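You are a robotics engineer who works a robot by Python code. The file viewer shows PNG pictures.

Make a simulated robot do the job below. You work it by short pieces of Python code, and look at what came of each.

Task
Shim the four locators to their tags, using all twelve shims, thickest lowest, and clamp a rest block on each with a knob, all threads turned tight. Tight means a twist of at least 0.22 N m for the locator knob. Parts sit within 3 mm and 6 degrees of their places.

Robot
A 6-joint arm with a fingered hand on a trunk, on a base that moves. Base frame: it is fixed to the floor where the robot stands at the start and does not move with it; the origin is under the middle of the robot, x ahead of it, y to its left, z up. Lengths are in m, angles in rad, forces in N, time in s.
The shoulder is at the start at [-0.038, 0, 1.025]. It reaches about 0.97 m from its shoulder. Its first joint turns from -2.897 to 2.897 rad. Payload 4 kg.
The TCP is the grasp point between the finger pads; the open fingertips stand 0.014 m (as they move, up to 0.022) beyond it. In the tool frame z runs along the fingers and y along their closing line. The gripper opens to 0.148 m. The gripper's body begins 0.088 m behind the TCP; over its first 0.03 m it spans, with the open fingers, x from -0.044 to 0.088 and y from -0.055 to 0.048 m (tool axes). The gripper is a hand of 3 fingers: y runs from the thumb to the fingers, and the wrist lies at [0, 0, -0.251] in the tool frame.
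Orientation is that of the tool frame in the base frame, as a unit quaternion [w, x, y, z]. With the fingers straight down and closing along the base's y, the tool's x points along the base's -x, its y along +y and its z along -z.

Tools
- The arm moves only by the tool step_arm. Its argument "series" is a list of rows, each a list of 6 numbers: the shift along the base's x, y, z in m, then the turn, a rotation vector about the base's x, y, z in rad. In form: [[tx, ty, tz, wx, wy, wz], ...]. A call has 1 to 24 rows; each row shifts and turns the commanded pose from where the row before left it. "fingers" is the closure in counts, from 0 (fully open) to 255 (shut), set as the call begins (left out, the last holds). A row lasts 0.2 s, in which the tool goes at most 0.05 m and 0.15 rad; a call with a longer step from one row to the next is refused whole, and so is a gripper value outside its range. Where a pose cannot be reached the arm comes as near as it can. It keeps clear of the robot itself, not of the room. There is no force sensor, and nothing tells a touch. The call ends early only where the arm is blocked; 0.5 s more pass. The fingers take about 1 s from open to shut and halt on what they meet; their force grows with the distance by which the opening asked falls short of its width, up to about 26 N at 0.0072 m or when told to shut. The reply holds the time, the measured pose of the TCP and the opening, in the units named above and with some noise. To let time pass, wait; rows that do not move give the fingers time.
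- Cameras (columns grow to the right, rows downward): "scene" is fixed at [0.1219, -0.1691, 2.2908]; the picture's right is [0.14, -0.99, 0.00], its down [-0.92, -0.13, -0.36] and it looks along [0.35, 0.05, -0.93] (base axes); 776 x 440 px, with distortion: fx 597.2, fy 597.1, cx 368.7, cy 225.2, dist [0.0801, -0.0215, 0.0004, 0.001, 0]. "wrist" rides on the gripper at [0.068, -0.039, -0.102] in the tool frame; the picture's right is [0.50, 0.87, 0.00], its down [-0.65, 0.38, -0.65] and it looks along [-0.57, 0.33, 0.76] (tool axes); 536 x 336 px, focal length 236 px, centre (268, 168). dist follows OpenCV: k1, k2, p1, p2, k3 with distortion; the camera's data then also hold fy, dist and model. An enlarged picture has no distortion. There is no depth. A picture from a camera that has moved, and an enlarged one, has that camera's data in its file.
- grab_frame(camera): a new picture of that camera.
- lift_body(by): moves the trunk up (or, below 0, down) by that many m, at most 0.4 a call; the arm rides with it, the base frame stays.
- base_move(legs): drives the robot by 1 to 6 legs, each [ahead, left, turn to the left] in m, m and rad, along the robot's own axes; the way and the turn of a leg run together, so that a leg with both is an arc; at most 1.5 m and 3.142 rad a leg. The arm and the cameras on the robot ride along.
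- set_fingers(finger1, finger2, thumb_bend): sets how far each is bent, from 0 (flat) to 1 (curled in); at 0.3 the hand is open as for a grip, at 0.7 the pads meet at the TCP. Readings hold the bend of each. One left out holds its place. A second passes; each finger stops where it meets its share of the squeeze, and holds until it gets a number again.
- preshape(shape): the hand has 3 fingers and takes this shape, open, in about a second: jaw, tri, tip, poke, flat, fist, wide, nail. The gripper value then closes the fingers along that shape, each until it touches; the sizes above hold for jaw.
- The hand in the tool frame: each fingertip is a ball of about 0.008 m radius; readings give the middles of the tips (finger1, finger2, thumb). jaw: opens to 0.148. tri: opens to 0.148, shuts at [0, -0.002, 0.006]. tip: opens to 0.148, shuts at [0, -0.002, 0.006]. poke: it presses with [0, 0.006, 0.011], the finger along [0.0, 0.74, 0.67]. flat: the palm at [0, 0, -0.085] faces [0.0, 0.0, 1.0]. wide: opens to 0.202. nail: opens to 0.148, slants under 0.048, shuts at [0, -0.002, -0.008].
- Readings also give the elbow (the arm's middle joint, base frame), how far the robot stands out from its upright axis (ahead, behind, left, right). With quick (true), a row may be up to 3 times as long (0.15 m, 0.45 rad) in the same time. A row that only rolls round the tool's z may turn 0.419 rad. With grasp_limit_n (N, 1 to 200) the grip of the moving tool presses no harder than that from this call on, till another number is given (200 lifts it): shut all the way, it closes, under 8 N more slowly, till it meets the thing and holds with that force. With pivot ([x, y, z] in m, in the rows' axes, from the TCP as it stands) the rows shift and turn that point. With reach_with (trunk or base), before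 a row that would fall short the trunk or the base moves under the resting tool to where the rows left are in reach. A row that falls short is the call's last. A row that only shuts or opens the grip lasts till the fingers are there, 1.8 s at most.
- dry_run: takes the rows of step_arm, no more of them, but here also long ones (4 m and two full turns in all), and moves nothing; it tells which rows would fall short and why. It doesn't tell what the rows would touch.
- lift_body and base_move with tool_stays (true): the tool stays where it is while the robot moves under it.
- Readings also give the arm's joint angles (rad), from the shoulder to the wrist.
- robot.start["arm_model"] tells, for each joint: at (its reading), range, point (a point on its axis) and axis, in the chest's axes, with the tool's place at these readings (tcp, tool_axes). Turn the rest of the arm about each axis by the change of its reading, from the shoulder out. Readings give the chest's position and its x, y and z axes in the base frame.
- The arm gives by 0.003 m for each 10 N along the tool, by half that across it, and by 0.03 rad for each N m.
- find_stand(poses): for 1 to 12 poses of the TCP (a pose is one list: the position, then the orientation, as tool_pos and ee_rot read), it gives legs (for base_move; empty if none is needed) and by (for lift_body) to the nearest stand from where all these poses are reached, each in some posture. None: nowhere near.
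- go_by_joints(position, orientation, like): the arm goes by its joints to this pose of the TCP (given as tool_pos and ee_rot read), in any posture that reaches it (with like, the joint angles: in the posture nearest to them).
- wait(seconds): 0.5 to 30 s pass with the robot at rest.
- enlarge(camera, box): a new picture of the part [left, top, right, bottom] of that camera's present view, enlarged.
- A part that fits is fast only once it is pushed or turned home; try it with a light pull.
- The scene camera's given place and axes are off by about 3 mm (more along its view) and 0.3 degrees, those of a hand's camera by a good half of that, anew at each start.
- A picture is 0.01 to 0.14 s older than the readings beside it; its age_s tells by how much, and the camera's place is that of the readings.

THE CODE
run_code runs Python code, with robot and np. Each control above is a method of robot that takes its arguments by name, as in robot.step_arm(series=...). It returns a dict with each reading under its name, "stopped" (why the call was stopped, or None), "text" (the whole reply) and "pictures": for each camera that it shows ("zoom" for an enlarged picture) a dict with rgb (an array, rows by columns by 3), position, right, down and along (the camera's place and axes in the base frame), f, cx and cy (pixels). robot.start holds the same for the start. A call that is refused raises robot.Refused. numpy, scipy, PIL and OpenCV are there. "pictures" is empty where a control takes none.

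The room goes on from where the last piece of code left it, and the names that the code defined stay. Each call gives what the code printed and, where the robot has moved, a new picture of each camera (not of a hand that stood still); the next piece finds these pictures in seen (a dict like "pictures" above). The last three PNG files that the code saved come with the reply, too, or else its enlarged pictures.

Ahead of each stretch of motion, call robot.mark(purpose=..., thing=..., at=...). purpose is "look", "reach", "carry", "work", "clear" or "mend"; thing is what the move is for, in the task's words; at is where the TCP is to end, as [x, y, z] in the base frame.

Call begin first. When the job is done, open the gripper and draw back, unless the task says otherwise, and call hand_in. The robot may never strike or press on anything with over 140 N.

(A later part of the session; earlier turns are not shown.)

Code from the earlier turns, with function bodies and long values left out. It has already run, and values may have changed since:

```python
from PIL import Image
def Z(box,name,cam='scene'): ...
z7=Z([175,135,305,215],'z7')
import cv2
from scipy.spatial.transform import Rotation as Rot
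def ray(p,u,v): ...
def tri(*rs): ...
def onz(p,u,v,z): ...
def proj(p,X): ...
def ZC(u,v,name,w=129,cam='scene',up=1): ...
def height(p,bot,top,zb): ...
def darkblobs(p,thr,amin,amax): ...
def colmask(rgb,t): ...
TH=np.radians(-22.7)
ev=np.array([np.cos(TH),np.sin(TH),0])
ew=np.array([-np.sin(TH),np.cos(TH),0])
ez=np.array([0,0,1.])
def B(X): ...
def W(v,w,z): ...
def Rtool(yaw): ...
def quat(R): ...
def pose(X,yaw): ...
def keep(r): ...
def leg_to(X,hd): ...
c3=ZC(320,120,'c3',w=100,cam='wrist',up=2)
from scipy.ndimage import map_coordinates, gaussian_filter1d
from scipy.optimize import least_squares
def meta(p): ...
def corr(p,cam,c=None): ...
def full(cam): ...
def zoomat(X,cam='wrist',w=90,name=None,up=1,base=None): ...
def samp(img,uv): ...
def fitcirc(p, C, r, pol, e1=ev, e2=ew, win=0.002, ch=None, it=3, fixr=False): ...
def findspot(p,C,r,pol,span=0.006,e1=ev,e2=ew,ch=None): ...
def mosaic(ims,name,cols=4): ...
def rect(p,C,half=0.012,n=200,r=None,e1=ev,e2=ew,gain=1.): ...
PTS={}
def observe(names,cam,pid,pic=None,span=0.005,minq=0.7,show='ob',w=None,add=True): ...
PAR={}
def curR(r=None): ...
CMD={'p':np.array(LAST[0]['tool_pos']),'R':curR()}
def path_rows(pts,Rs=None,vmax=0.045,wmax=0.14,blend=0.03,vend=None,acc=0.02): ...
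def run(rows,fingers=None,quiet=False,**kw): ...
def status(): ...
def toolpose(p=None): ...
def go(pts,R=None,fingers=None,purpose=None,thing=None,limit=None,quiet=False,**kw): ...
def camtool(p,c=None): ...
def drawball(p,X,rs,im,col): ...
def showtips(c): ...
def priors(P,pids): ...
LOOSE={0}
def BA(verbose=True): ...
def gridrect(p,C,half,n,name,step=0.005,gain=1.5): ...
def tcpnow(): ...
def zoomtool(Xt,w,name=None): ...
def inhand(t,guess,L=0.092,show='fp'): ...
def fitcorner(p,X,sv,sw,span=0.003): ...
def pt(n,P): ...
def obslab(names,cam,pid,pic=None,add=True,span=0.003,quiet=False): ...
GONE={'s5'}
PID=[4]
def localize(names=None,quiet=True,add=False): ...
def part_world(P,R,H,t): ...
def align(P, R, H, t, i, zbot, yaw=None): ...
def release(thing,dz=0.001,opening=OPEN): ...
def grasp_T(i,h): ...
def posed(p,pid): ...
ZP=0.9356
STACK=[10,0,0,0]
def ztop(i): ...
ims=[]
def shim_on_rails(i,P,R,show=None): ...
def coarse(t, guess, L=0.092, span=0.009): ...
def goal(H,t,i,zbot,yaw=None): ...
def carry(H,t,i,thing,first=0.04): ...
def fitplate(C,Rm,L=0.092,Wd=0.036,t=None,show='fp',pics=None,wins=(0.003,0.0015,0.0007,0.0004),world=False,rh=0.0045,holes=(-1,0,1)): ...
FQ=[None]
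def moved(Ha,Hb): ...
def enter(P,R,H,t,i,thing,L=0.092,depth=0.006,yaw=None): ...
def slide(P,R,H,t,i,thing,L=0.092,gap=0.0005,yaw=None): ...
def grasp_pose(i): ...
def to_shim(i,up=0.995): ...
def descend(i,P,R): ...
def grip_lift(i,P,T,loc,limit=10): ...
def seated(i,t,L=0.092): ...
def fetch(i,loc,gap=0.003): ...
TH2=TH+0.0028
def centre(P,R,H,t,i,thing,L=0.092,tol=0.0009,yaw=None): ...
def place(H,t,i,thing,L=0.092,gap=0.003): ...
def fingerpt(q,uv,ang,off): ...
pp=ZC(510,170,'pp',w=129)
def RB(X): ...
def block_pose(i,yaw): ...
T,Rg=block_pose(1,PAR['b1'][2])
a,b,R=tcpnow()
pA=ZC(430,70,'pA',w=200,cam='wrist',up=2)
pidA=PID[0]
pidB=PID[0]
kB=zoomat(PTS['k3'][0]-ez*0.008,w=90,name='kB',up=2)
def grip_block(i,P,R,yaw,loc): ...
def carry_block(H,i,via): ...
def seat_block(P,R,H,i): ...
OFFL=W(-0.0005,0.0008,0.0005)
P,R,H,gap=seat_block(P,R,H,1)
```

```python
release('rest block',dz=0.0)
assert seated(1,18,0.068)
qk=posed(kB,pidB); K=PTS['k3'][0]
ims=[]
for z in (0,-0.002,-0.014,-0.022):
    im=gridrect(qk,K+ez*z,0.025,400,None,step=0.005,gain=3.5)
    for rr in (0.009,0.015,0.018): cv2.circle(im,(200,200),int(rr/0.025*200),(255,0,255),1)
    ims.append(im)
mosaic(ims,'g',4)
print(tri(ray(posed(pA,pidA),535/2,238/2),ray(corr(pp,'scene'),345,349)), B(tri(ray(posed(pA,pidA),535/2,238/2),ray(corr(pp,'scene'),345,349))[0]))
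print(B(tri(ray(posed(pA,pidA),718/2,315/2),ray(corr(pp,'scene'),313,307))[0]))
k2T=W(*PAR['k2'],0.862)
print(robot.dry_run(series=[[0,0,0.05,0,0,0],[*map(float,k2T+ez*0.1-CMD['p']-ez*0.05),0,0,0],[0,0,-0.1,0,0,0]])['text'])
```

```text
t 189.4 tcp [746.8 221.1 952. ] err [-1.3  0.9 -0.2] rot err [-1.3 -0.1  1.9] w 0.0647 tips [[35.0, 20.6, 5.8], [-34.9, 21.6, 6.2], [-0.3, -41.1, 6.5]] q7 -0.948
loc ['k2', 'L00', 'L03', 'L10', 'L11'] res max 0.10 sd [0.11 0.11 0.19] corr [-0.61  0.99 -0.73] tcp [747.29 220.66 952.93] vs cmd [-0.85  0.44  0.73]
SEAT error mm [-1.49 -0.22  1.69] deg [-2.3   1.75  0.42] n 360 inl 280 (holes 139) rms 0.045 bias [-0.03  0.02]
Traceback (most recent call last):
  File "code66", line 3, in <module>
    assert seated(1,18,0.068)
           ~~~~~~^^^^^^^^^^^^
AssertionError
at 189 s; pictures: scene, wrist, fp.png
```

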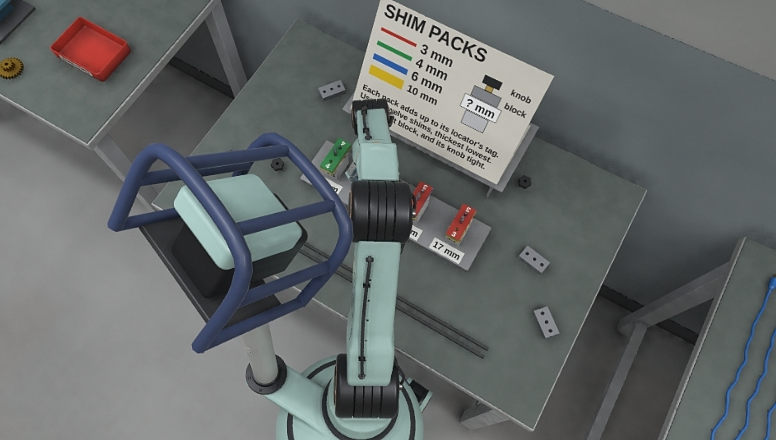

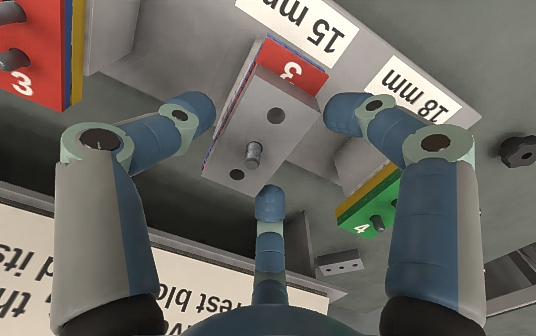

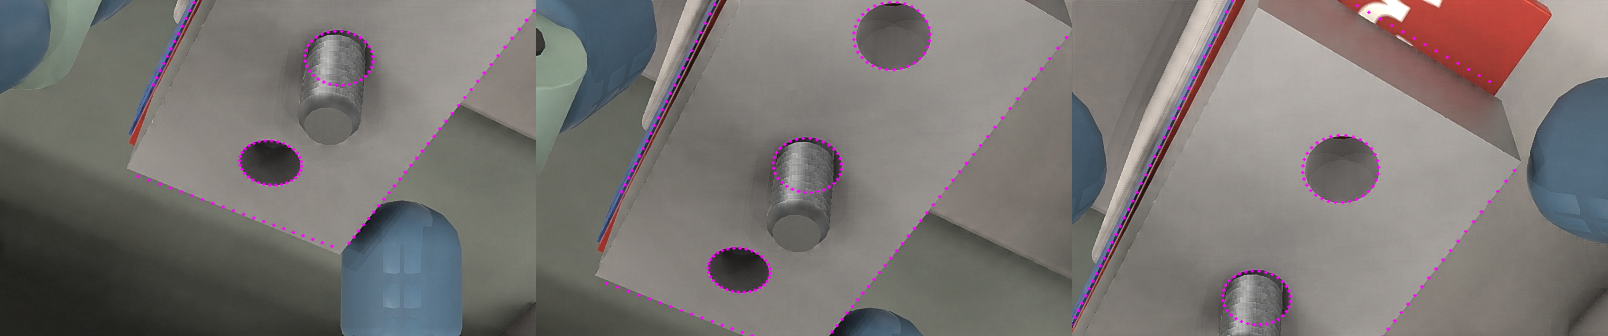

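```python
def seated_block(i,H):
    P,R=localize(); z=ZP+0.018; st=PAR[f'stud{i}']; L=0.068
    pics=[zoomtool(H[0]+H[1][:,0]*s,135) for s in (-L*0.33,0,L*0.33)]
    C,Rm,info=fitplate(H[0],H[1],L=L,t=18,pics=pics,wins=(0.0006,0.0004,0.0003,0.0003)); top=B(P+R.apply(C))
    e=(top-np.array([st[0],st[1],z]))*1000; a=np.degrees(B(Rot.from_matrix(R.as_matrix()@Rm@Rot.from_rotvec([0,0,TH2+np.pi]).as_matrix().T).as_rotvec()))
    print('SEAT error mm',e.round(2),'deg',a.round(2),info); return np.abs(e).max()<1.2 and np.abs(a[:2]).max()<2
print(seated_block(1,H))
qk=posed(kB,pidB); K=PTS['k3'][0]
ims=[]
for z in (0,-0.002,-0.014,-0.022):
    im=gridrect(qk,K+ez*z,0.025,400,None,step=0.005,gain=3.5)
    for rr in (0.009,0.015,0.018): cv2.circle(im,(200,200),int(rr/0.025*200),(255,0,255),1)
    ims.append(im)
mosaic(ims,'g',4)
print(tri(ray(posed(pA,pidA),535/2,238/2),ray(corr(pp,'scene'),345,349)), B(tri(ray(posed(pA,pidA),535/2,238/2),ray(corr(pp,'scene'),345,349))[0]))
print(B(tri(ray(posed(pA,pidA),718/2,315/2),ray(corr(pp,'scene'),313,307))[0]))
k2T=W(*PAR['k2'],0.862)
print(robot.dry_run(series=[[0,0,0.05,0,0,0],[*map(float,k2T+ez*0.1-CMD['p']-ez*0.05),0,0,0],[0,0,-0.1,0,0,0]])['text'])
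```

```text
loc ['k2', 'L00', 'L03', 'L10', 'L11'] res max 0.11 sd [0.11 0.11 0.19] corr [-0.61  0.99 -0.73] tcp [747.29 220.66 952.93] vs cmd [-0.85  0.44  0.73]
SEAT error mm [-0.36  0.35 -0.26] deg [-0.04  0.04 -0.39] n 389 inl 375 (holes 201) rms 0.034 bias [ 0.02 -0.02]
True
(array([ 0.7673, -0.4055,  0.9505]), [0.0005, 0.0005]) [ 0.8643 -0.078   0.9505]
[ 0.8714 -0.0584  0.9569]
every row is in reach
fingertips at the last pose, as now bent (base frame): [[0.783, 0.21, 0.856], [0.847, 0.183, 0.855], [0.79, 0.139, 0.857]]
at 189 s; pictures: scene, wrist, fp.png, g.png
```

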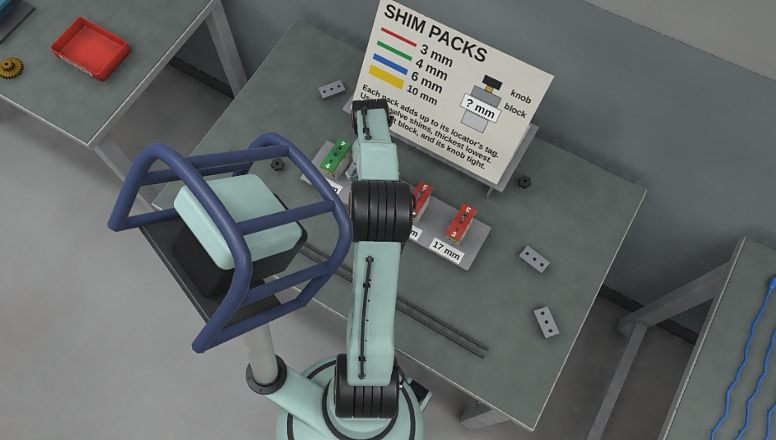

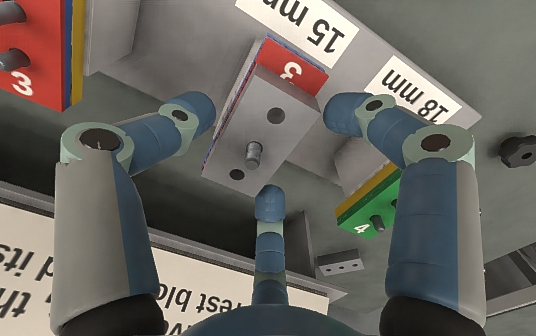

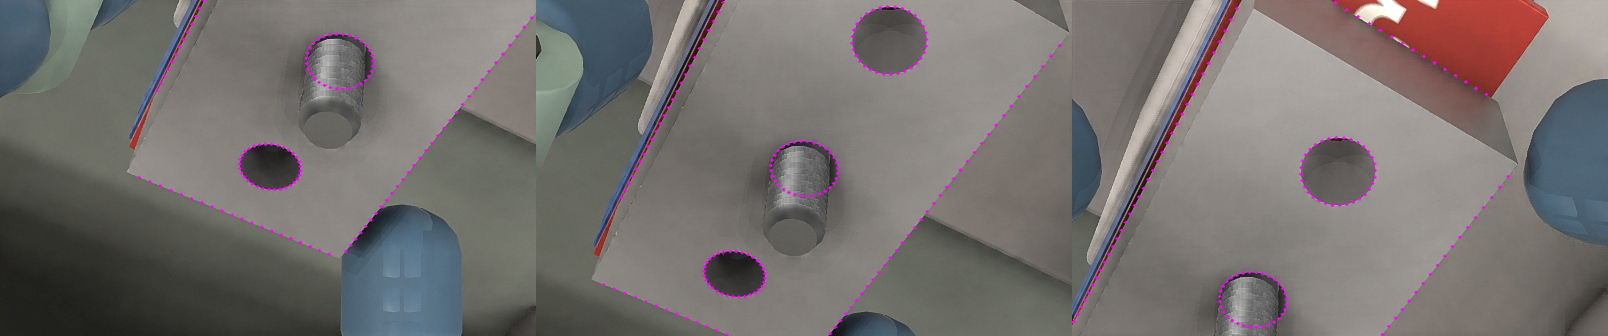

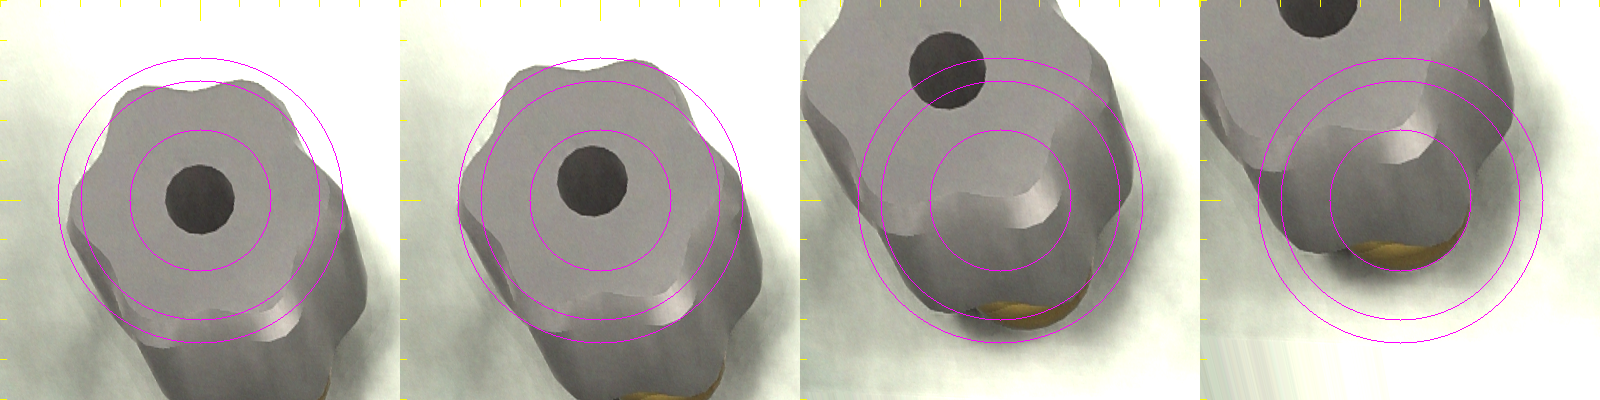

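```python
def lobes(q,K,name=None):
    img=q['rgb'].astype(float).mean(2); a=np.linspace(0,2*np.pi,180,endpoint=False); best=[]
    d=(K-q['position']); far=np.arctan2(d@ew,d@ev)
    for t0 in np.radians(np.arange(0,60,1.)):
        r_=0.0162+0.0018*np.cos(6*(a-t0)); D=np.cos(a)[:,None]*ev+np.sin(a)[:,None]*ew; Kc=K-ez*0.0015
        o=samp(img,proj(q,Kc+D*(r_+0.0008)[:,None])); i=samp(img,proj(q,Kc+D*(r_-0.0008)[:,None]))
        best.append(((o-i)*(np.cos(a-far)>0)).sum())
    t0=float(np.argmax(best))
    im=rect(q,K-ez*0.0015,0.025,300,gain=2.5); r_=0.0162+0.0018*np.cos(6*(a-np.radians(t0)))
    cv2.polylines(im,[np.stack([149.5-r_*np.sin(a)*5980,149.5-r_*np.cos(a)*5980],1).astype(np.int32)],True,(255,0,255),1)
    return t0,im
res=[lobes(corr(z7,'scene'),PTS['k0'][0]),lobes(posed(c3,1),PTS['k1'][0]),lobes(posed(c3,1),PTS['k2'][0]),lobes(qk,PTS['k3'][0])]
LOBE=[r_[0] for r_ in res];print(LOBE);mosaic([r_[1] for r_ in res],'g',4)
print(robot.dry_run(series=[[0,0,0.05,0,0,0],[0,0,-0.0001,0,0,0.4]])['text'])
```

```text
[45.0, 19.0, 14.0, 32.0]
every row is in reach
fingertips at the last pose, as now bent (base frame): [[0.74, -0.064, 0.996], [0.81, -0.064, 0.995], [0.774, -0.126, 0.997]]
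at 189 s; pictures: scene, wrist, g.png
```

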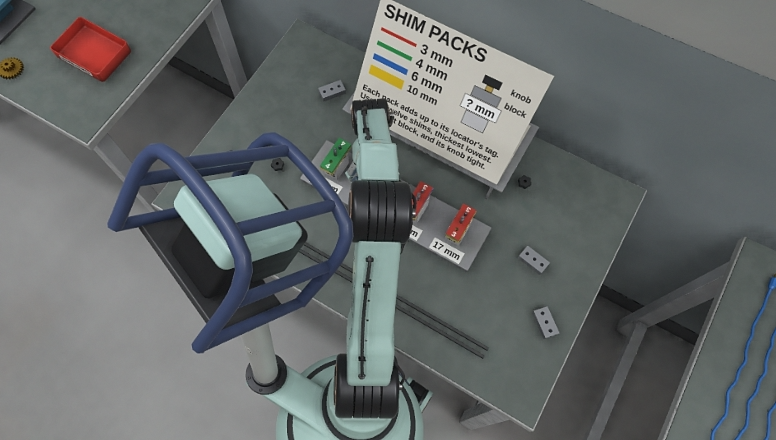

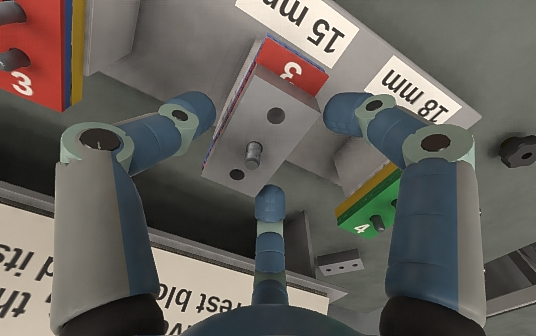

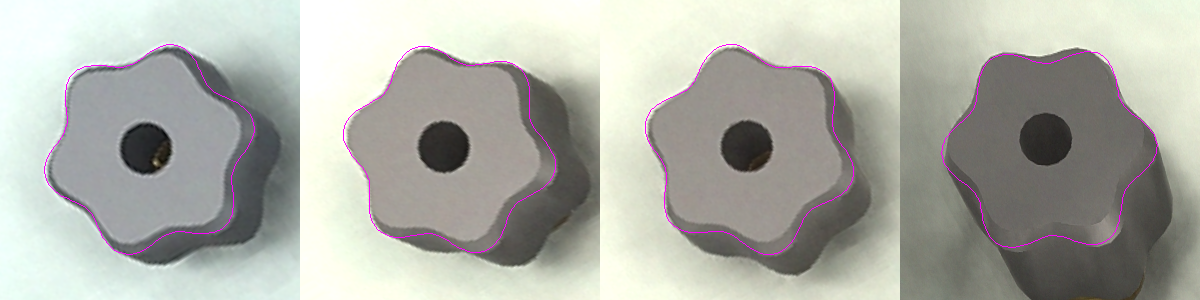

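```python
STACK[1]+=18
KOPEN=172
def knob_pose(k,psi):
    Rg=Rtool(TH+np.radians(psi)); return W(*PAR[f'k{k}'],PAR['z'][2]-0.007)-Rg.apply([0,0,0.0059]),Rg
def checked(rows):
    for k in range(0,len(rows),23):
        pre=None
        if k:
            Rr=Rot.identity()
            for q in rows[:k]: Rr=Rot.from_rotvec(q[3:])*Rr
            pre=[*np.sum(rows[:k],axis=0)[:3].tolist(),*Rr.as_rotvec().tolist()]
        t=robot.dry_run(series=([pre] if k else [])+rows[k:k+23])['text']; assert t.startswith('every'),t
    return rows
T,Rg=knob_pose(2,74); p=CMD['p'].copy()
rows=checked(path_rows([p+ez*0.055,T+ez*0.14,T+ez*0.03],Rg,blend=[0.03,0.06],acc=0.017,vend=0.006))
print(len(rows))
robot.mark(purpose='reach',thing='knob',at=[float(a) for a in T])
run(rows[:2]+[]) if False else None
# keep the fingers as they are until they are above the block, by starting the turn only after the first rows
rv=np.sum(rows,axis=0)[3:]; n=len(rows); wts=np.array([0,0]+[min(i+1,3,n-2-i) for i in range(n-2)],float); wts/=wts.sum()
if np.linalg.norm(rv)*wts.max()>0.149: wts=np.array([0,0.5]+[1]*(n-2),float); wts/=wts.sum()
print(np.linalg.norm(rv)*wts.max())
for q_,w_ in zip(rows,wts): q_[3:]=(rv*w_).tolist()
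assert np.linalg.norm(rv)*wts.max()<0.149
run(rows,fingers=160)
P,R=localize(add=True);LOOSE.add(PID[0])
kC=zoomat(PTS['k2'][0]-ez*0.005,w=90,name='kC',up=2); pidC=PID[0]
```

```text
12
0.12383048010009211
t 192.3 tcp [676.9 474.8 890.1] err [ 0.2  0.5 -1.1] rot err [2.  3.5 0.6] w 0.0549 tips [[30.1, 18.1, 4.6], [-31.2, 17.4, 5.5], [0.2, -34.7, 6.0]] q7 -1.871
loc ['k2'] res max 0.02 sd [0.13 0.39 0.64] corr [ 1.12  0.13 -0.17] tcp [676.64 476.12 890.85] vs cmd [-0.08  1.86 -0.38]
at 192 s; pictures: scene, wrist, kC.png
```

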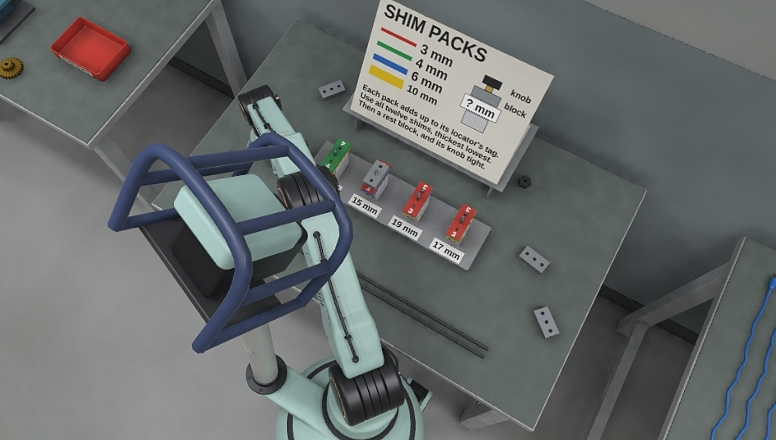

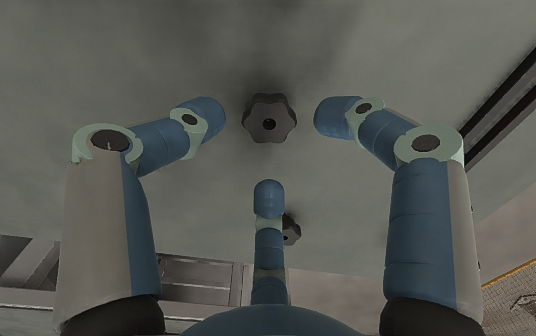

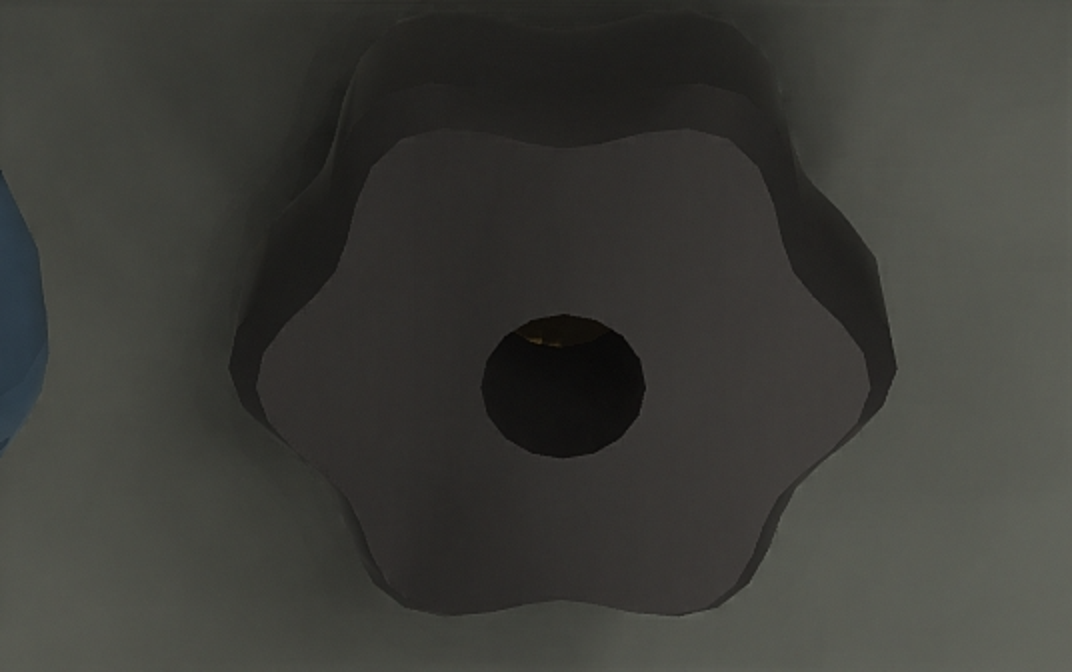

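```python
qc=camtool(kC); Kt=R.inv().apply(PTS['k2'][0]-P); Rk=R.inv().as_matrix()@Rot.from_rotvec([0,0,TH+np.radians(14)]).as_matrix()
Kt,rh_,ql=fitcirc(qc,Kt,0.0043,1,e1=Rk[:,0],e2=Rk[:,1],win=0.001);print(Kt,rh_,ql)
a=np.radians(np.arange(0,360,2.)); D=np.cos(a)[:,None]*Rk[:,0]+np.sin(a)[:,None]*Rk[:,1]; rs=np.linspace(0.012,0.0175,221)
img=kC['rgb'].astype(float).mean(2); I=samp(img,proj(qc,Kt+D[:,None,:]*rs[None,:,None])); G=np.abs(gaussian_filter1d(I,4,axis=1,order=1))
prof=np.array([rs[[j for j in range(1,220) if g[j]>=g[j-1] and g[j]>g[j+1] and g[j]>0.35*g.max()][0]] for g in G])
A=np.stack([np.ones_like(a),np.cos(6*a),np.sin(6*a),np.cos(12*a),np.sin(12*a)],1)
cf=least_squares(lambda c:(A@c-prof)*1000,[0.015,0.001,0,0,0],loss='cauchy',f_scale=0.05,x_scale=1e-3);print(cf.x*1000,np.median(np.abs(cf.fun)))
KA=np.hypot(cf.x[1],cf.x[2]); K0=cf.x[0]; K2=cf.x[3]
def fitknob(C,Rm,wins=(0.0015,0.0007,0.0004,0.0003),show='fk',pic=None,tiltprior=None):
    C=np.array(C,float);Rm=np.array(Rm,float); p=pic or zoomtool(C-Rm[:,2]*0.002,100); q=camtool(p); O=q['position']
    rt=lambda a:K0+KA*np.cos(6*a)+K2*np.cos(12*a)
    a=np.concatenate([np.radians(np.arange(0,360,2.5)),np.radians(np.arange(0,360,7.5))]); hole=np.arange(len(a))>=144
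    r0=np.where(hole,0.0043,rt(a)); U=np.stack([np.cos(a),np.sin(a),0*a],1); M=U*r0[:,None]; N=U*np.where(hole,-1,1)[:,None]
    img=q['rgb'].astype(float); H_,Wi=img.shape[:2]; R00=Rm.copy()
    for wn in wins:
        rs=np.linspace(-wn-.0006,wn+.0006,81); uv=proj(q,C+(M[:,None,:]+N[:,None,:]*rs[None,:,None])@Rm.T)
        inside=((uv[...,0]>1)&(uv[...,0]<Wi-1)&(uv[...,1]>1)&(uv[...,1]<H_-1)).all(1)
        I=np.stack([samp(img[...,c],uv) for c in range(3)],-1); G=np.linalg.norm(gaussian_filter1d(I,max(1,0.0001/(rs[1]-rs[0])),axis=1,order=1),axis=2); G[:,np.abs(rs)>wn]=0
        obs=[]
        for i in np.where(inside)[0]:
            g=G[i];thr=max(0.15*g.max(),2.2*(rs[1]-rs[0])/0.0001)
            pk=[j for j in range(1,80) if g[j]>=g[j-1] and g[j]>g[j+1] and g[j]>thr and g[j-1]>0 and g[j+1]>0]
            if not pk: continue
            j=pk[0]; col=I[i,max(0,j-int(0.0004/(rs[1]-rs[0])))]
            if col[2]-col[0]>0.22*col.max(): continue
            dj=0.5*(g[j-1]-g[j+1])/(g[j-1]-2*g[j]+g[j+1]); X=C+Rm@(M[i]+N[i]*(rs[j]+dj*(rs[1]-rs[0]))); d=X-O; obs.append((i,d/np.linalg.norm(d)))
        ii=np.array([o[0] for o in obs]);Dd=np.array([o[1] for o in obs]);h=hole[ii]
        def f(x):
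            R2=Rot.from_rotvec(x[3:6]).as_matrix()@Rm;C2=C+x[:3]
            X=O+Dd*(((C2-O)@R2[:,2])/(Dd@R2[:,2]))[:,None]; xy=(X-C2)@R2; rr=np.hypot(xy[:,0],xy[:,1]); aa=np.arctan2(xy[:,1],xy[:,0])
            e=np.where(h,rr-0.0043-x[6],rr-rt(aa))
            pr=[x[6]*3000,*(x[:3]*100*(wn>0.001)),*(x[3:6]*10*(wn>0.001))]
            if tiltprior is not None: pr+=list((R2[:,2]-R00[:,2])*tiltprior)
            return np.concatenate([e*1000,pr])
        o=least_squares(f,np.zeros(7),loss='cauchy',f_scale=max(0.05,wn*1000/8),x_scale=[1e-3]*3+[1e-2]*3+[1e-4])
        C=C+o.x[:3];Rm=Rot.from_rotvec(o.x[3:6]).as_matrix()@Rm
    e=o.fun[:len(ii)];inl=np.abs(e)<0.1;FQ[0]=(inl.sum(),inl.mean())
    n=Rm[:,2]; lobe=np.degrees(np.arctan2(Rm[1,0],Rm[0,0]))
    print('knob in hand',(C*1000).round(2),'tilt',np.degrees([n[0],n[1]]).round(2),'lobe %.1f'%((lobe+30)%60-30),'n %d inl %d (hole %d) rms %.3f'%(len(e),inl.sum(),(inl&h).sum(),np.sqrt((e[inl]**2).mean())))
    if show:
        im=np.clip(q['rgb']*2.0,0,255).astype(np.uint8)
        for u,v in proj(q,C+M@Rm.T): cv2.circle(im,(int((u-.5)*16),int((v-.5)*16)),14,(255,0,255),-1,cv2.LINE_AA,4)
        Image.fromarray(im).save(show+'.png')
    return C,Rm
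Hk=fitknob(Kt,Rk,pic=kC)
def down_to_knob(Hk,P,R):
    Kw=P+R.apply(Hk[0]); Kw[2]=PAR['z'][2]; 
    d=(Kw-ez*0.007-R.apply([0,0,0.0059]))-P; return d
d=down_to_knob(Hk,P,R); print(B(d)); d[:2]*=0.75
go([CMD['p']+d],None,None,'reach','knob',acc=0.012,vend=0.004)
P,R=localize(); Hk=fitknob(R.inv().apply(PTS['k2'][0]-P),Hk[1])
```

```text
[ 0.0018 -0.0007  0.0285] 0.004311441776568995 1.0
[14.9194  1.2761 -0.0017  0.0096  0.0033] 0.0254165852472156
knob in hand [ 1.8  -0.69 28.54] tilt [0.05 0.33] lobe 0.1 n 190 inl 184 (hole 48) rms 0.039
[ 0.0001 -0.0019 -0.0296]
t 193.4 tcp [676.8 472.8 860.5] err [-0.  -0.1 -1.1] rot err [ 0.1  3.6 -1.5] w 0.0549 tips [[30.1, 18.1, 4.6], [-31.2, 17.4, 5.5], [0.2, -34.7, 6.0]] q7 -1.866
loc ['k2'] res max 0.02 sd [0.14 0.57 0.74] corr [ 0.84  0.03 -0.4 ] tcp [676.76 474.46 861.88] vs cmd [-0.02  1.6   0.27]
knob in hand [ 0.49 -0.17 -0.85] tilt [0.08 0.19] lobe -0.0 n 181 inl 165 (hole 48) rms 0.037
at 193 s; pictures: scene, wrist, fk.png
```

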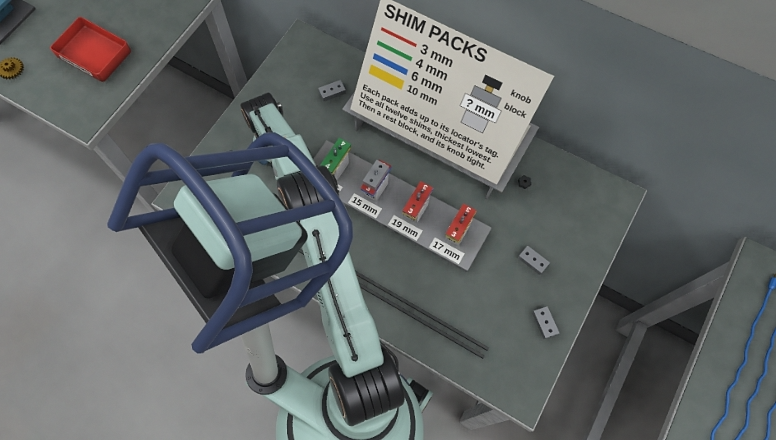

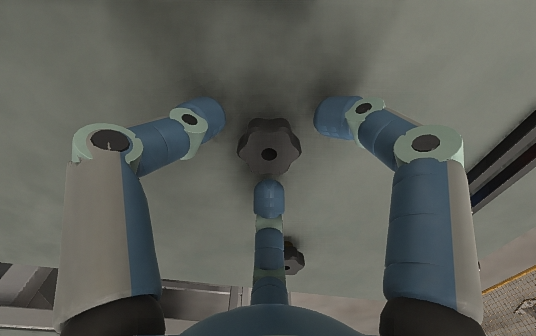

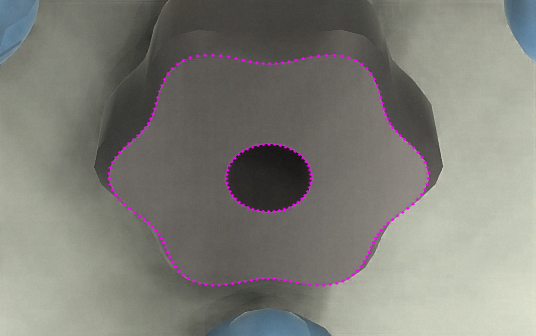

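```python
GONE.add('k2')
run([[0]*6],fingers=255,grasp_limit_n=12)
Hk=fitknob(*Hk,show=None)
st=PAR['stud1']; robot.mark(purpose='carry',thing='knob',at=[float(a) for a in W(st[0],st[1],st[2]+0.022)])
run([[0,0,0.002,0,0,0],[0,0,0.005,0,0,0],[0,0,0.008,0,0,0]])
Hk=fitknob(*Hk)
```

```text
t 195.1 tcp [676.9 472.8 860.5] err [ 0.1 -0.  -1.1] rot err [ 0.5  3.3 -1.6] w 0.0294 tips [[19.9, 11.8, 5.9], [-19.0, 11.0, 6.5], [0.1, -21.7, 6.1]] q7 -1.866
knob in hand [ 1.38  0.72 -1.31] tilt [ 0.11 -0.32] lobe -0.7 n 181 inl 167 (hole 48) rms 0.040
t 196.1 tcp [677.1 473.8 875.8] err [ 0.3  0.9 -0.8] rot err [-1.3  1.8 -0.8] w 0.0303 tips [[19.9, 11.8, 5.9], [-19.0, 11.0, 6.5], [0.1, -21.7, 6.1]] q7 -1.868
knob in hand [ 1.42  0.64 -1.46] tilt [0.17 0.13] lobe -0.5 n 178 inl 160 (hole 47) rms 0.040
at 196 s; pictures: scene, wrist, fk.png
```

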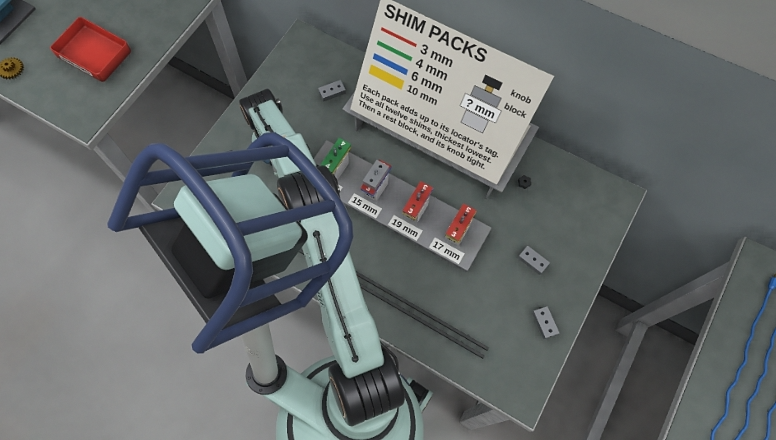

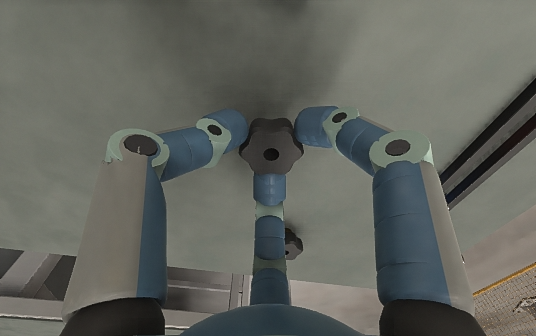

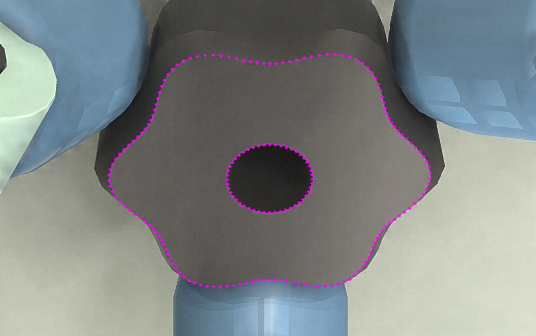

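```python
def knob_goal(Hk,i,zbot,psi):
    C,Rm=Hk; Rt=Rtool(TH+np.radians(psi)); n=Rt.apply(Rm[:,2]); ax=np.cross(n,ez); Rt=Rot.from_rotvec(ax)*Rt
    st=PAR[f'stud{i}']; return W(st[0],st[1],zbot+0.022)-Rt.apply(C),Rt
def knob_err(P,R,Hk,i):
    C,Rm=Hk; n=R.apply(Rm[:,2]); top=P+R.apply(C); bot=top-n*0.022; st=W(*PAR[f'stud{i}'])
    print('knob bottom vs stud top',(B(bot-st)*1000).round(2),'top xy',(B(top-st)[:2]*1000).round(2),'tilt deg',np.degrees(B(n)[:2]).round(2)); return bot-st,n
Hk=(np.array([0.0012,0.00075,-0.0011]),Hk[1])
Pt,Rt=knob_goal(Hk,1,PAR['stud1'][2]+0.004,98); Pt=Pt-W(-0.0009,0.0004,0.001); p=CMD['p'].copy()
rows=checked(path_rows([W(*B(p)[:2],1.025),Pt+ez*0.03,Pt],Rt,blend=[0.05,0.025],acc=0.014,vend=0.003))
run(rows)
P,R=localize(); Hk=fitknob(*Hk); e,n=knob_err(P,R,Hk,1)
```

```text
t 199.0 tcp [748.7 212.6 990.8] err [-0.7  0.1 -0.6] rot err [-4.9  0.6 -3. ] w 0.0303 tips [[20.7, 10.9, 5.7], [-19.0, 11.0, 6.5], [0.1, -21.7, 6.1]] q7 -2.705
loc ['stud0', 'L12', 'L13', 'L20', 'L21'] res max 0.33 sd [0.19 0.15 0.2 ] corr [-0.9  -0.02 -0.18] tcp [748.72 213.7  992.34] vs cmd [-0.64  1.19  0.95]
knob in hand [ 1.32  0.37 -1.61] tilt [-1.64 -0.18] lobe -1.4 n 177 inl 161 (hole 48) rms 0.040
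knob bottom vs stud top [ 0.62 -0.07  4.48] top xy [0.65 0.73] tilt deg [0.07 2.1 ]
at 199 s; pictures: scene, wrist, fk.png
```

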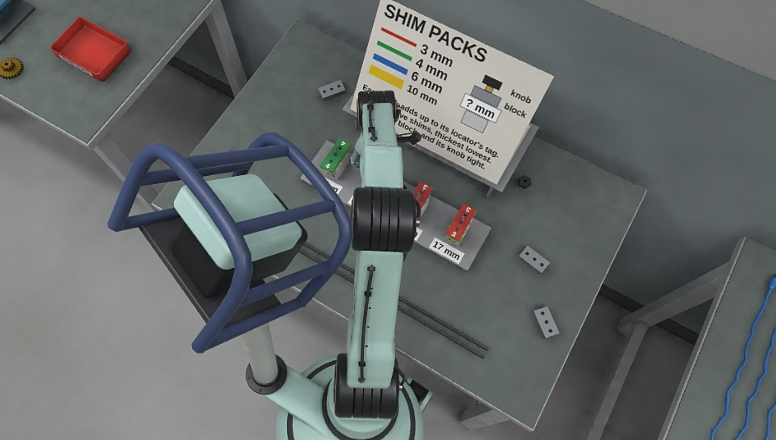

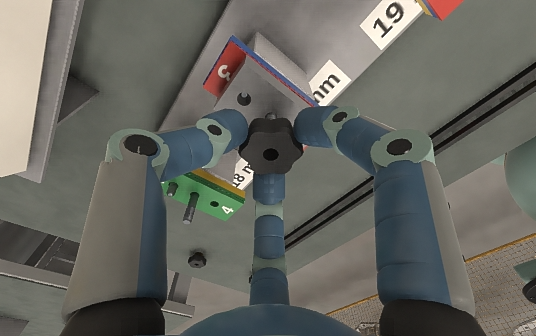

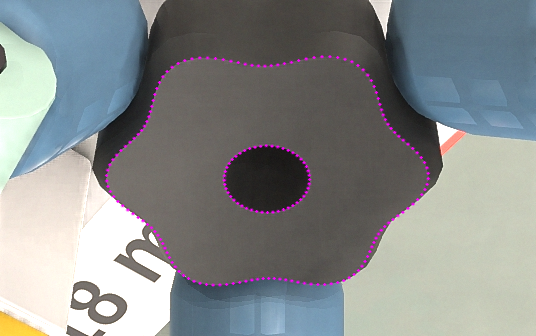

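```python
P,R=localize(add=True); LOOSE.clear(); LOOSE.add(0)
BA(('wrist','z','stud'))
P,R=localize(); Hk=fitknob(*Hk,show=None); e,n=knob_err(P,R,Hk,1)
st=W(*PAR['stud1']); p=zoomtool(R.inv().apply(st-P)+np.array([0,0,0.005]),130); q=camtool(p)
im=np.clip(p['rgb']*1.5,0,255).astype(np.uint8); im=cv2.resize(im,None,fx=2,fy=2,interpolation=cv2.INTER_CUBIC)
a=np.linspace(0,2*np.pi,60)
for z,r_ in ((-0.014,0.004),(-0.001,0.004)):
    uv=proj(q,R.inv().apply(st+ez*z+r_*(np.cos(a)[:,None]*ev+np.sin(a)[:,None]*ew)-P))*2-.5; cv2.polylines(im,[(uv*16).astype(np.int32)],True,(255,0,255),1,cv2.LINE_AA,4)
Image.fromarray(im).save('g.png')
```

```text
loc ['stud0', 'L12', 'L13', 'L20', 'L21'] res max 0.32 sd [0.19 0.15 0.2 ] corr [-0.9  -0.02 -0.18] tcp [748.72 213.7  992.34] vs cmd [-0.64  1.19  0.95]
rms wrist 0.035 scene 0.061 max 0.12 s0_1 ('scene', 0)
stud0 [747.88 331.68 967.39] [0.28 0.27 0.61]
stud1 [747.99 211.59 967.26] [0.28 0.27 0.65]
stud2 [748.22  91.55 967.38] [0.3  0.27 0.64]
stud3 [748.45 -28.52 967.66] [0.42 0.29 0.96]
z [848.45 858.53 862.32] [0.6  0.64 0.61]
wrist [-0.91  0.38 -0.18 -0.13  1.81 -1.31] [0.18 0.4  0.5  0.5  0.5  0.48]
zl [858.79] [0.61]
loc ['stud0', 'L12', 'L13', 'L20', 'L21'] res max 0.04 sd [0.11 0.11 0.13] corr [-0.92 -0.09 -0.41] tcp [748.71 213.64 992.1 ] vs cmd [-0.65  1.13  0.72]
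knob in hand [ 1.3   0.41 -1.57] tilt [-1.61 -0.16] lobe -1.3 n 177 inl 164 (hole 48) rms 0.039
knob bottom vs stud top [ 0.46 -0.07  4.44] top xy [0.49 0.72] tilt deg [0.07 2.08]
at 199 s; pictures: g.png
```

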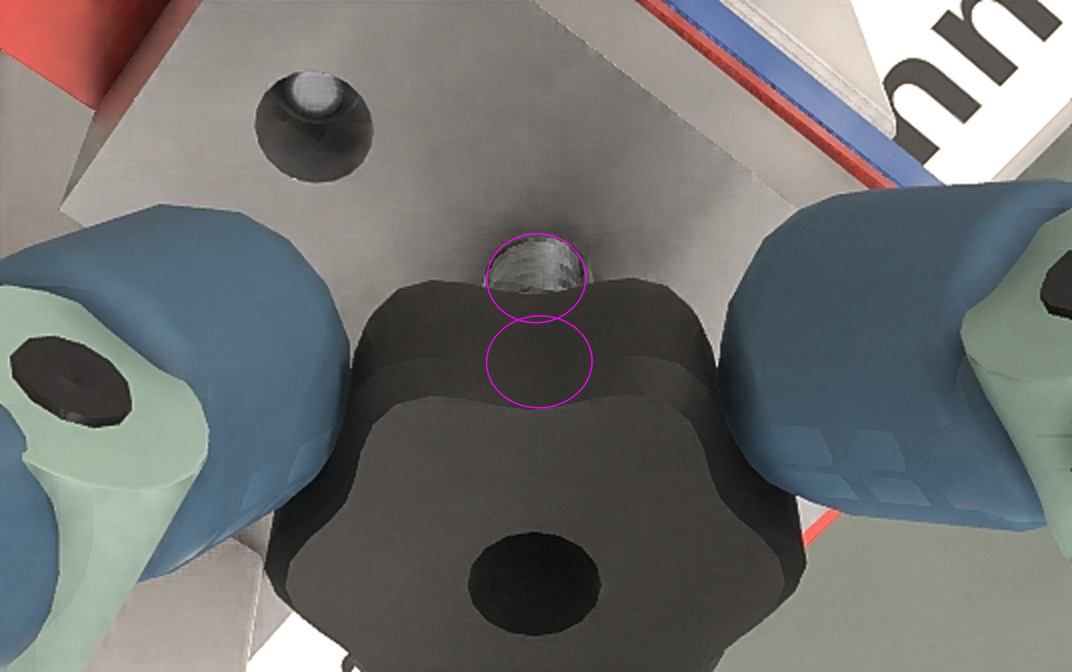

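```python
def upright(R):
    z=R.apply([0,0,1]); return Rot.from_rotvec(np.cross(z,-ez))
dR=upright(R); bot=W(*PAR['stud1'])+e; bot2=P+dR.apply(bot-P); d=W(*PAR['stud1'])-bot2; print(B(d),dR.as_rotvec())
robot.mark(purpose='carry',thing='knob',at=[float(a) for a in P+d-ez*0.0025])
run([[d[0],d[1],-0.002,*map(float,dR.as_rotvec())],[0,0,-0.002,0,0,0],[0,0,-0.0017,0,0,0],[0,0,-0.0013,0,0,0]])
P,R=localize(); Hk=fitknob(*Hk); e,n=knob_err(P,R,Hk,1)
```

```text
[-0.0005 -0.0001 -0.0044] [ 0.0065 -0.0053  0.    ]
t 200.0 tcp [748.1 213.6 984.5] err [-0.7  1.1  0.1] rot err [ 0.2  0.4 -3.8] w 0.0303 tips [[20.7, 10.9, 5.7], [-19.0, 11.0, 6.5], [0.1, -21.7, 6.1]] q7 -2.714
loc ['stud0', 'L12', 'L13', 'L20', 'L21'] res max 0.04 sd [0.11 0.11 0.12] corr [ 1.04  0.46 -1.01] tcp [748.49 213.77 985.69] vs cmd [-0.36  1.35  1.3 ]
knob in hand [ 1.3   0.41 -1.57] tilt [-1.66 -0.22] lobe -1.3 n 184 inl 164 (hole 48) rms 0.039
knob bottom vs stud top [ 0.28  0.29 -1.99] top xy [0.27 0.82] tilt deg [-0.02  1.38]
at 200 s; pictures: scene, wrist, fk.png
```

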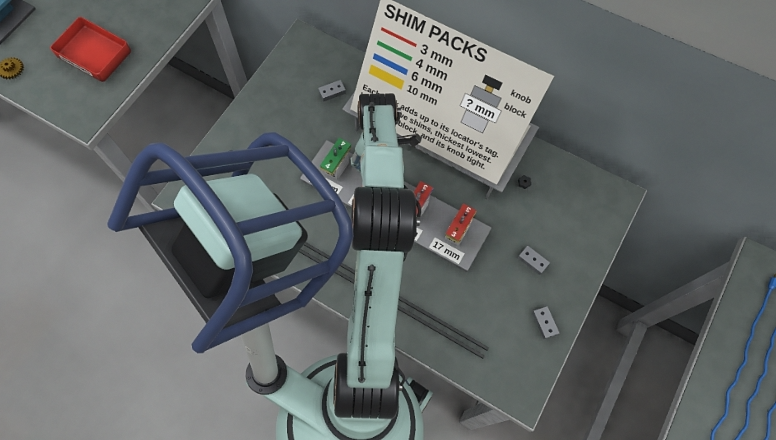

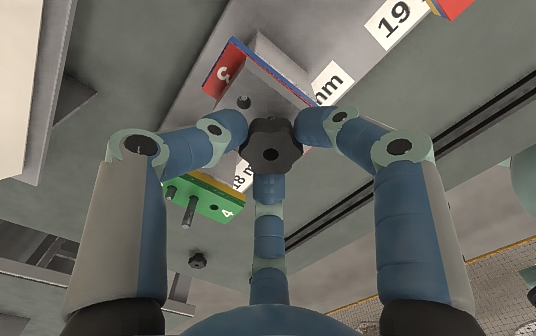

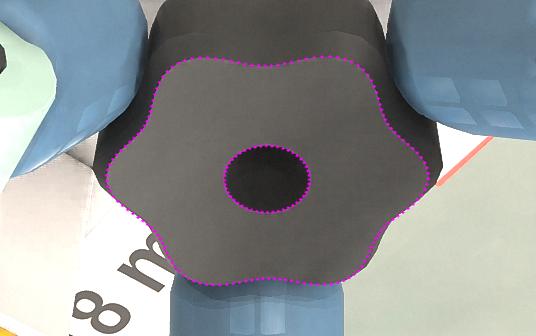

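```python
run([[0,0,-0.0015,0,0,0],[0,0,-0.001,0,0,0]])
P,R=localize(); Hk=fitknob(*Hk); e,n=knob_err(P,R,Hk,1)
```

```text
t 200.7 tcp [748.7 212.6 981.8] err [-0.2  0.2 -0.1] rot err [ 0.7  0.3 -2.4] w 0.0303 tips [[20.7, 10.9, 5.7], [-19.0, 11.0, 6.5], [0.1, -21.7, 6.1]] q7 -2.714
loc ['stud0', 'L12', 'L13', 'L20', 'L21'] res max 0.07 sd [0.12 0.11 0.13] corr [ 0.36  0.05 -0.37] tcp [748.52 213.79 982.97] vs cmd [-0.33  1.37  1.08]
knob in hand [ 1.31  0.42 -1.56] tilt [-1.65 -0.25] lobe -1.4 n 179 inl 165 (hole 48) rms 0.038
knob bottom vs stud top [ 0.28  0.32 -4.73] top xy [0.29 0.84] tilt deg [0.01 1.35]
at 201 s; pictures: scene, wrist, fk.png
```

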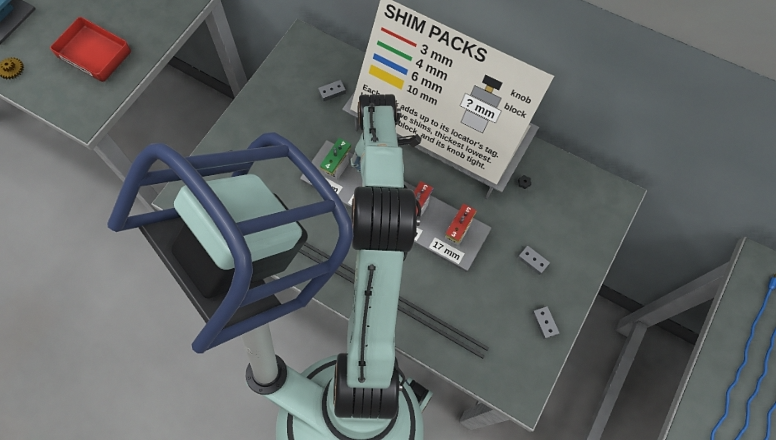

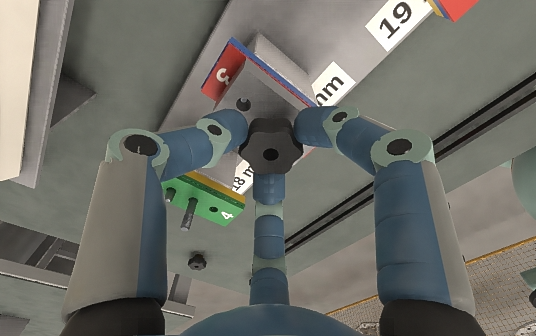

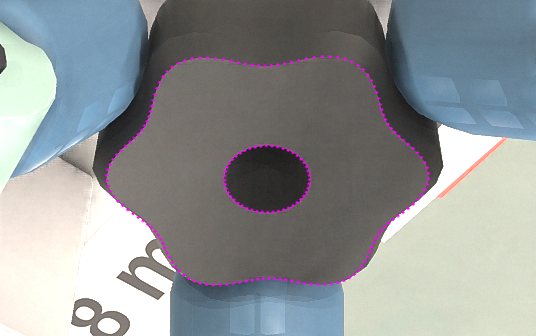

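```python
run([[0,0,-0.002,0,0,0],[0,0,-0.002,0,0,0]])
P,R=localize(); Hk=fitknob(*Hk); e,n=knob_err(P,R,Hk,1)
```

```text
t 201.4 tcp [747.  211.3 978.1] err [-1.8 -1.2  0.2] rot err [ 0.3 -0.8 -3.9] w 0.0303 tips [[20.7, 10.9, 5.7], [-18.7, 10.5, 5.0], [0.1, -21.7, 6.1]] q7 -2.714
loc ['stud0', 'L12', 'L13', 'L20', 'L21'] res max 0.04 sd [0.11 0.11 0.12] corr [ 0.38 -0.33  0.42] tcp [748.47 213.31 979.08] vs cmd [-0.38  0.89  1.19]
knob in hand [ 1.94  0.5  -1.7 ] tilt [-0.31 -0.05] lobe -1.8 n 183 inl 164 (hole 48) rms 0.040
knob bottom vs stud top [ 0.27 -0.29 -8.49] top xy [ 0.24 -0.28] tilt deg [-0.07  0.02]
at 201 s; pictures: scene, wrist, fk.png
```

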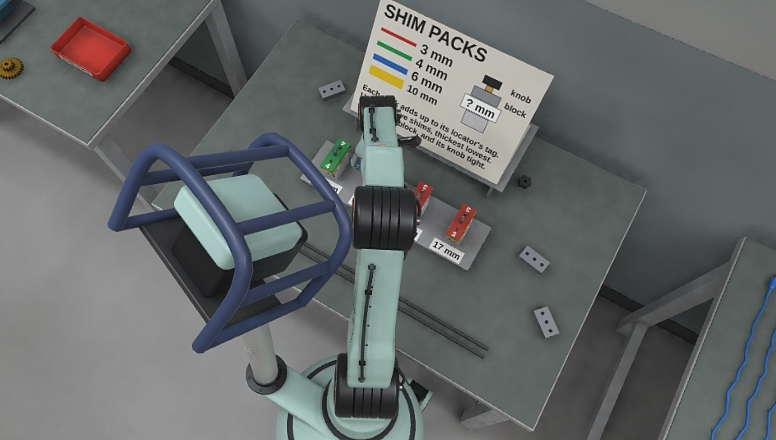

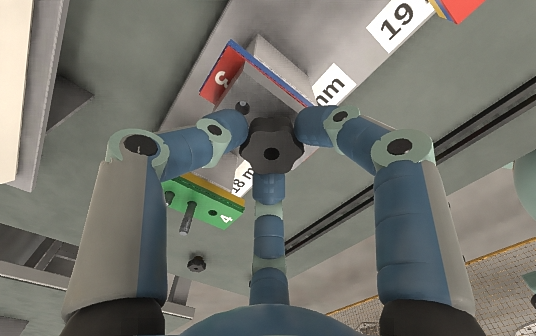

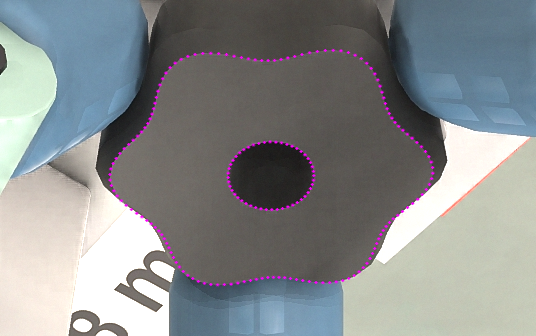

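```python
def roll_rows(ang,n,d=np.zeros(3)):
    z=CMD['R'].apply([0,0,1]); return [[*map(float,np.array(d)/n),*map(float,z*ang/n)] for k in range(n)]
st=W(*PAR['stud1']); d=st-P; d[2]=0
robot.mark(purpose='work',thing='knob',at=[float(a) for a in P+d-ez*0.0055])
rows=[[*map(float,d*0.8),0,0,0]]+roll_rows(np.radians(300),13,-ez*0.001)
try: run(rows)
except robot.Refused as ex:
    print('refused',ex)
P,R=localize(); Hk=fitknob(*Hk); e,n=knob_err(P,R,Hk,1)
```

```text
t 204.8 tcp [747.5 212.  976.5] err [-1.   0.9 -0.4] rot err [-0.   0.1 -2.1] w 0.0295 tips [[20.4, 10.4, 5.4], [-18.7, 10.5, 5.0], [0.1, -21.7, 6.1]] q7 2.522
loc ['stud0', 'stud2', 'L02'] res max 0.05 sd [0.1  0.12 0.1 ] corr [ 1.23 -0.46  1.17] tcp [747.15 212.61 977.59] vs cmd [-1.32  1.56  0.7 ]
knob in hand [ 1.5   0.37 -2.14] tilt [-0.24 -0.29] lobe -5.9 n 184 inl 174 (hole 48) rms 0.038
knob bottom vs stud top [ 0.46  0.06 -9.53] top xy [0.4  0.09] tilt deg [-0.14  0.09]
at 205 s; pictures: scene, wrist, fk.png
```

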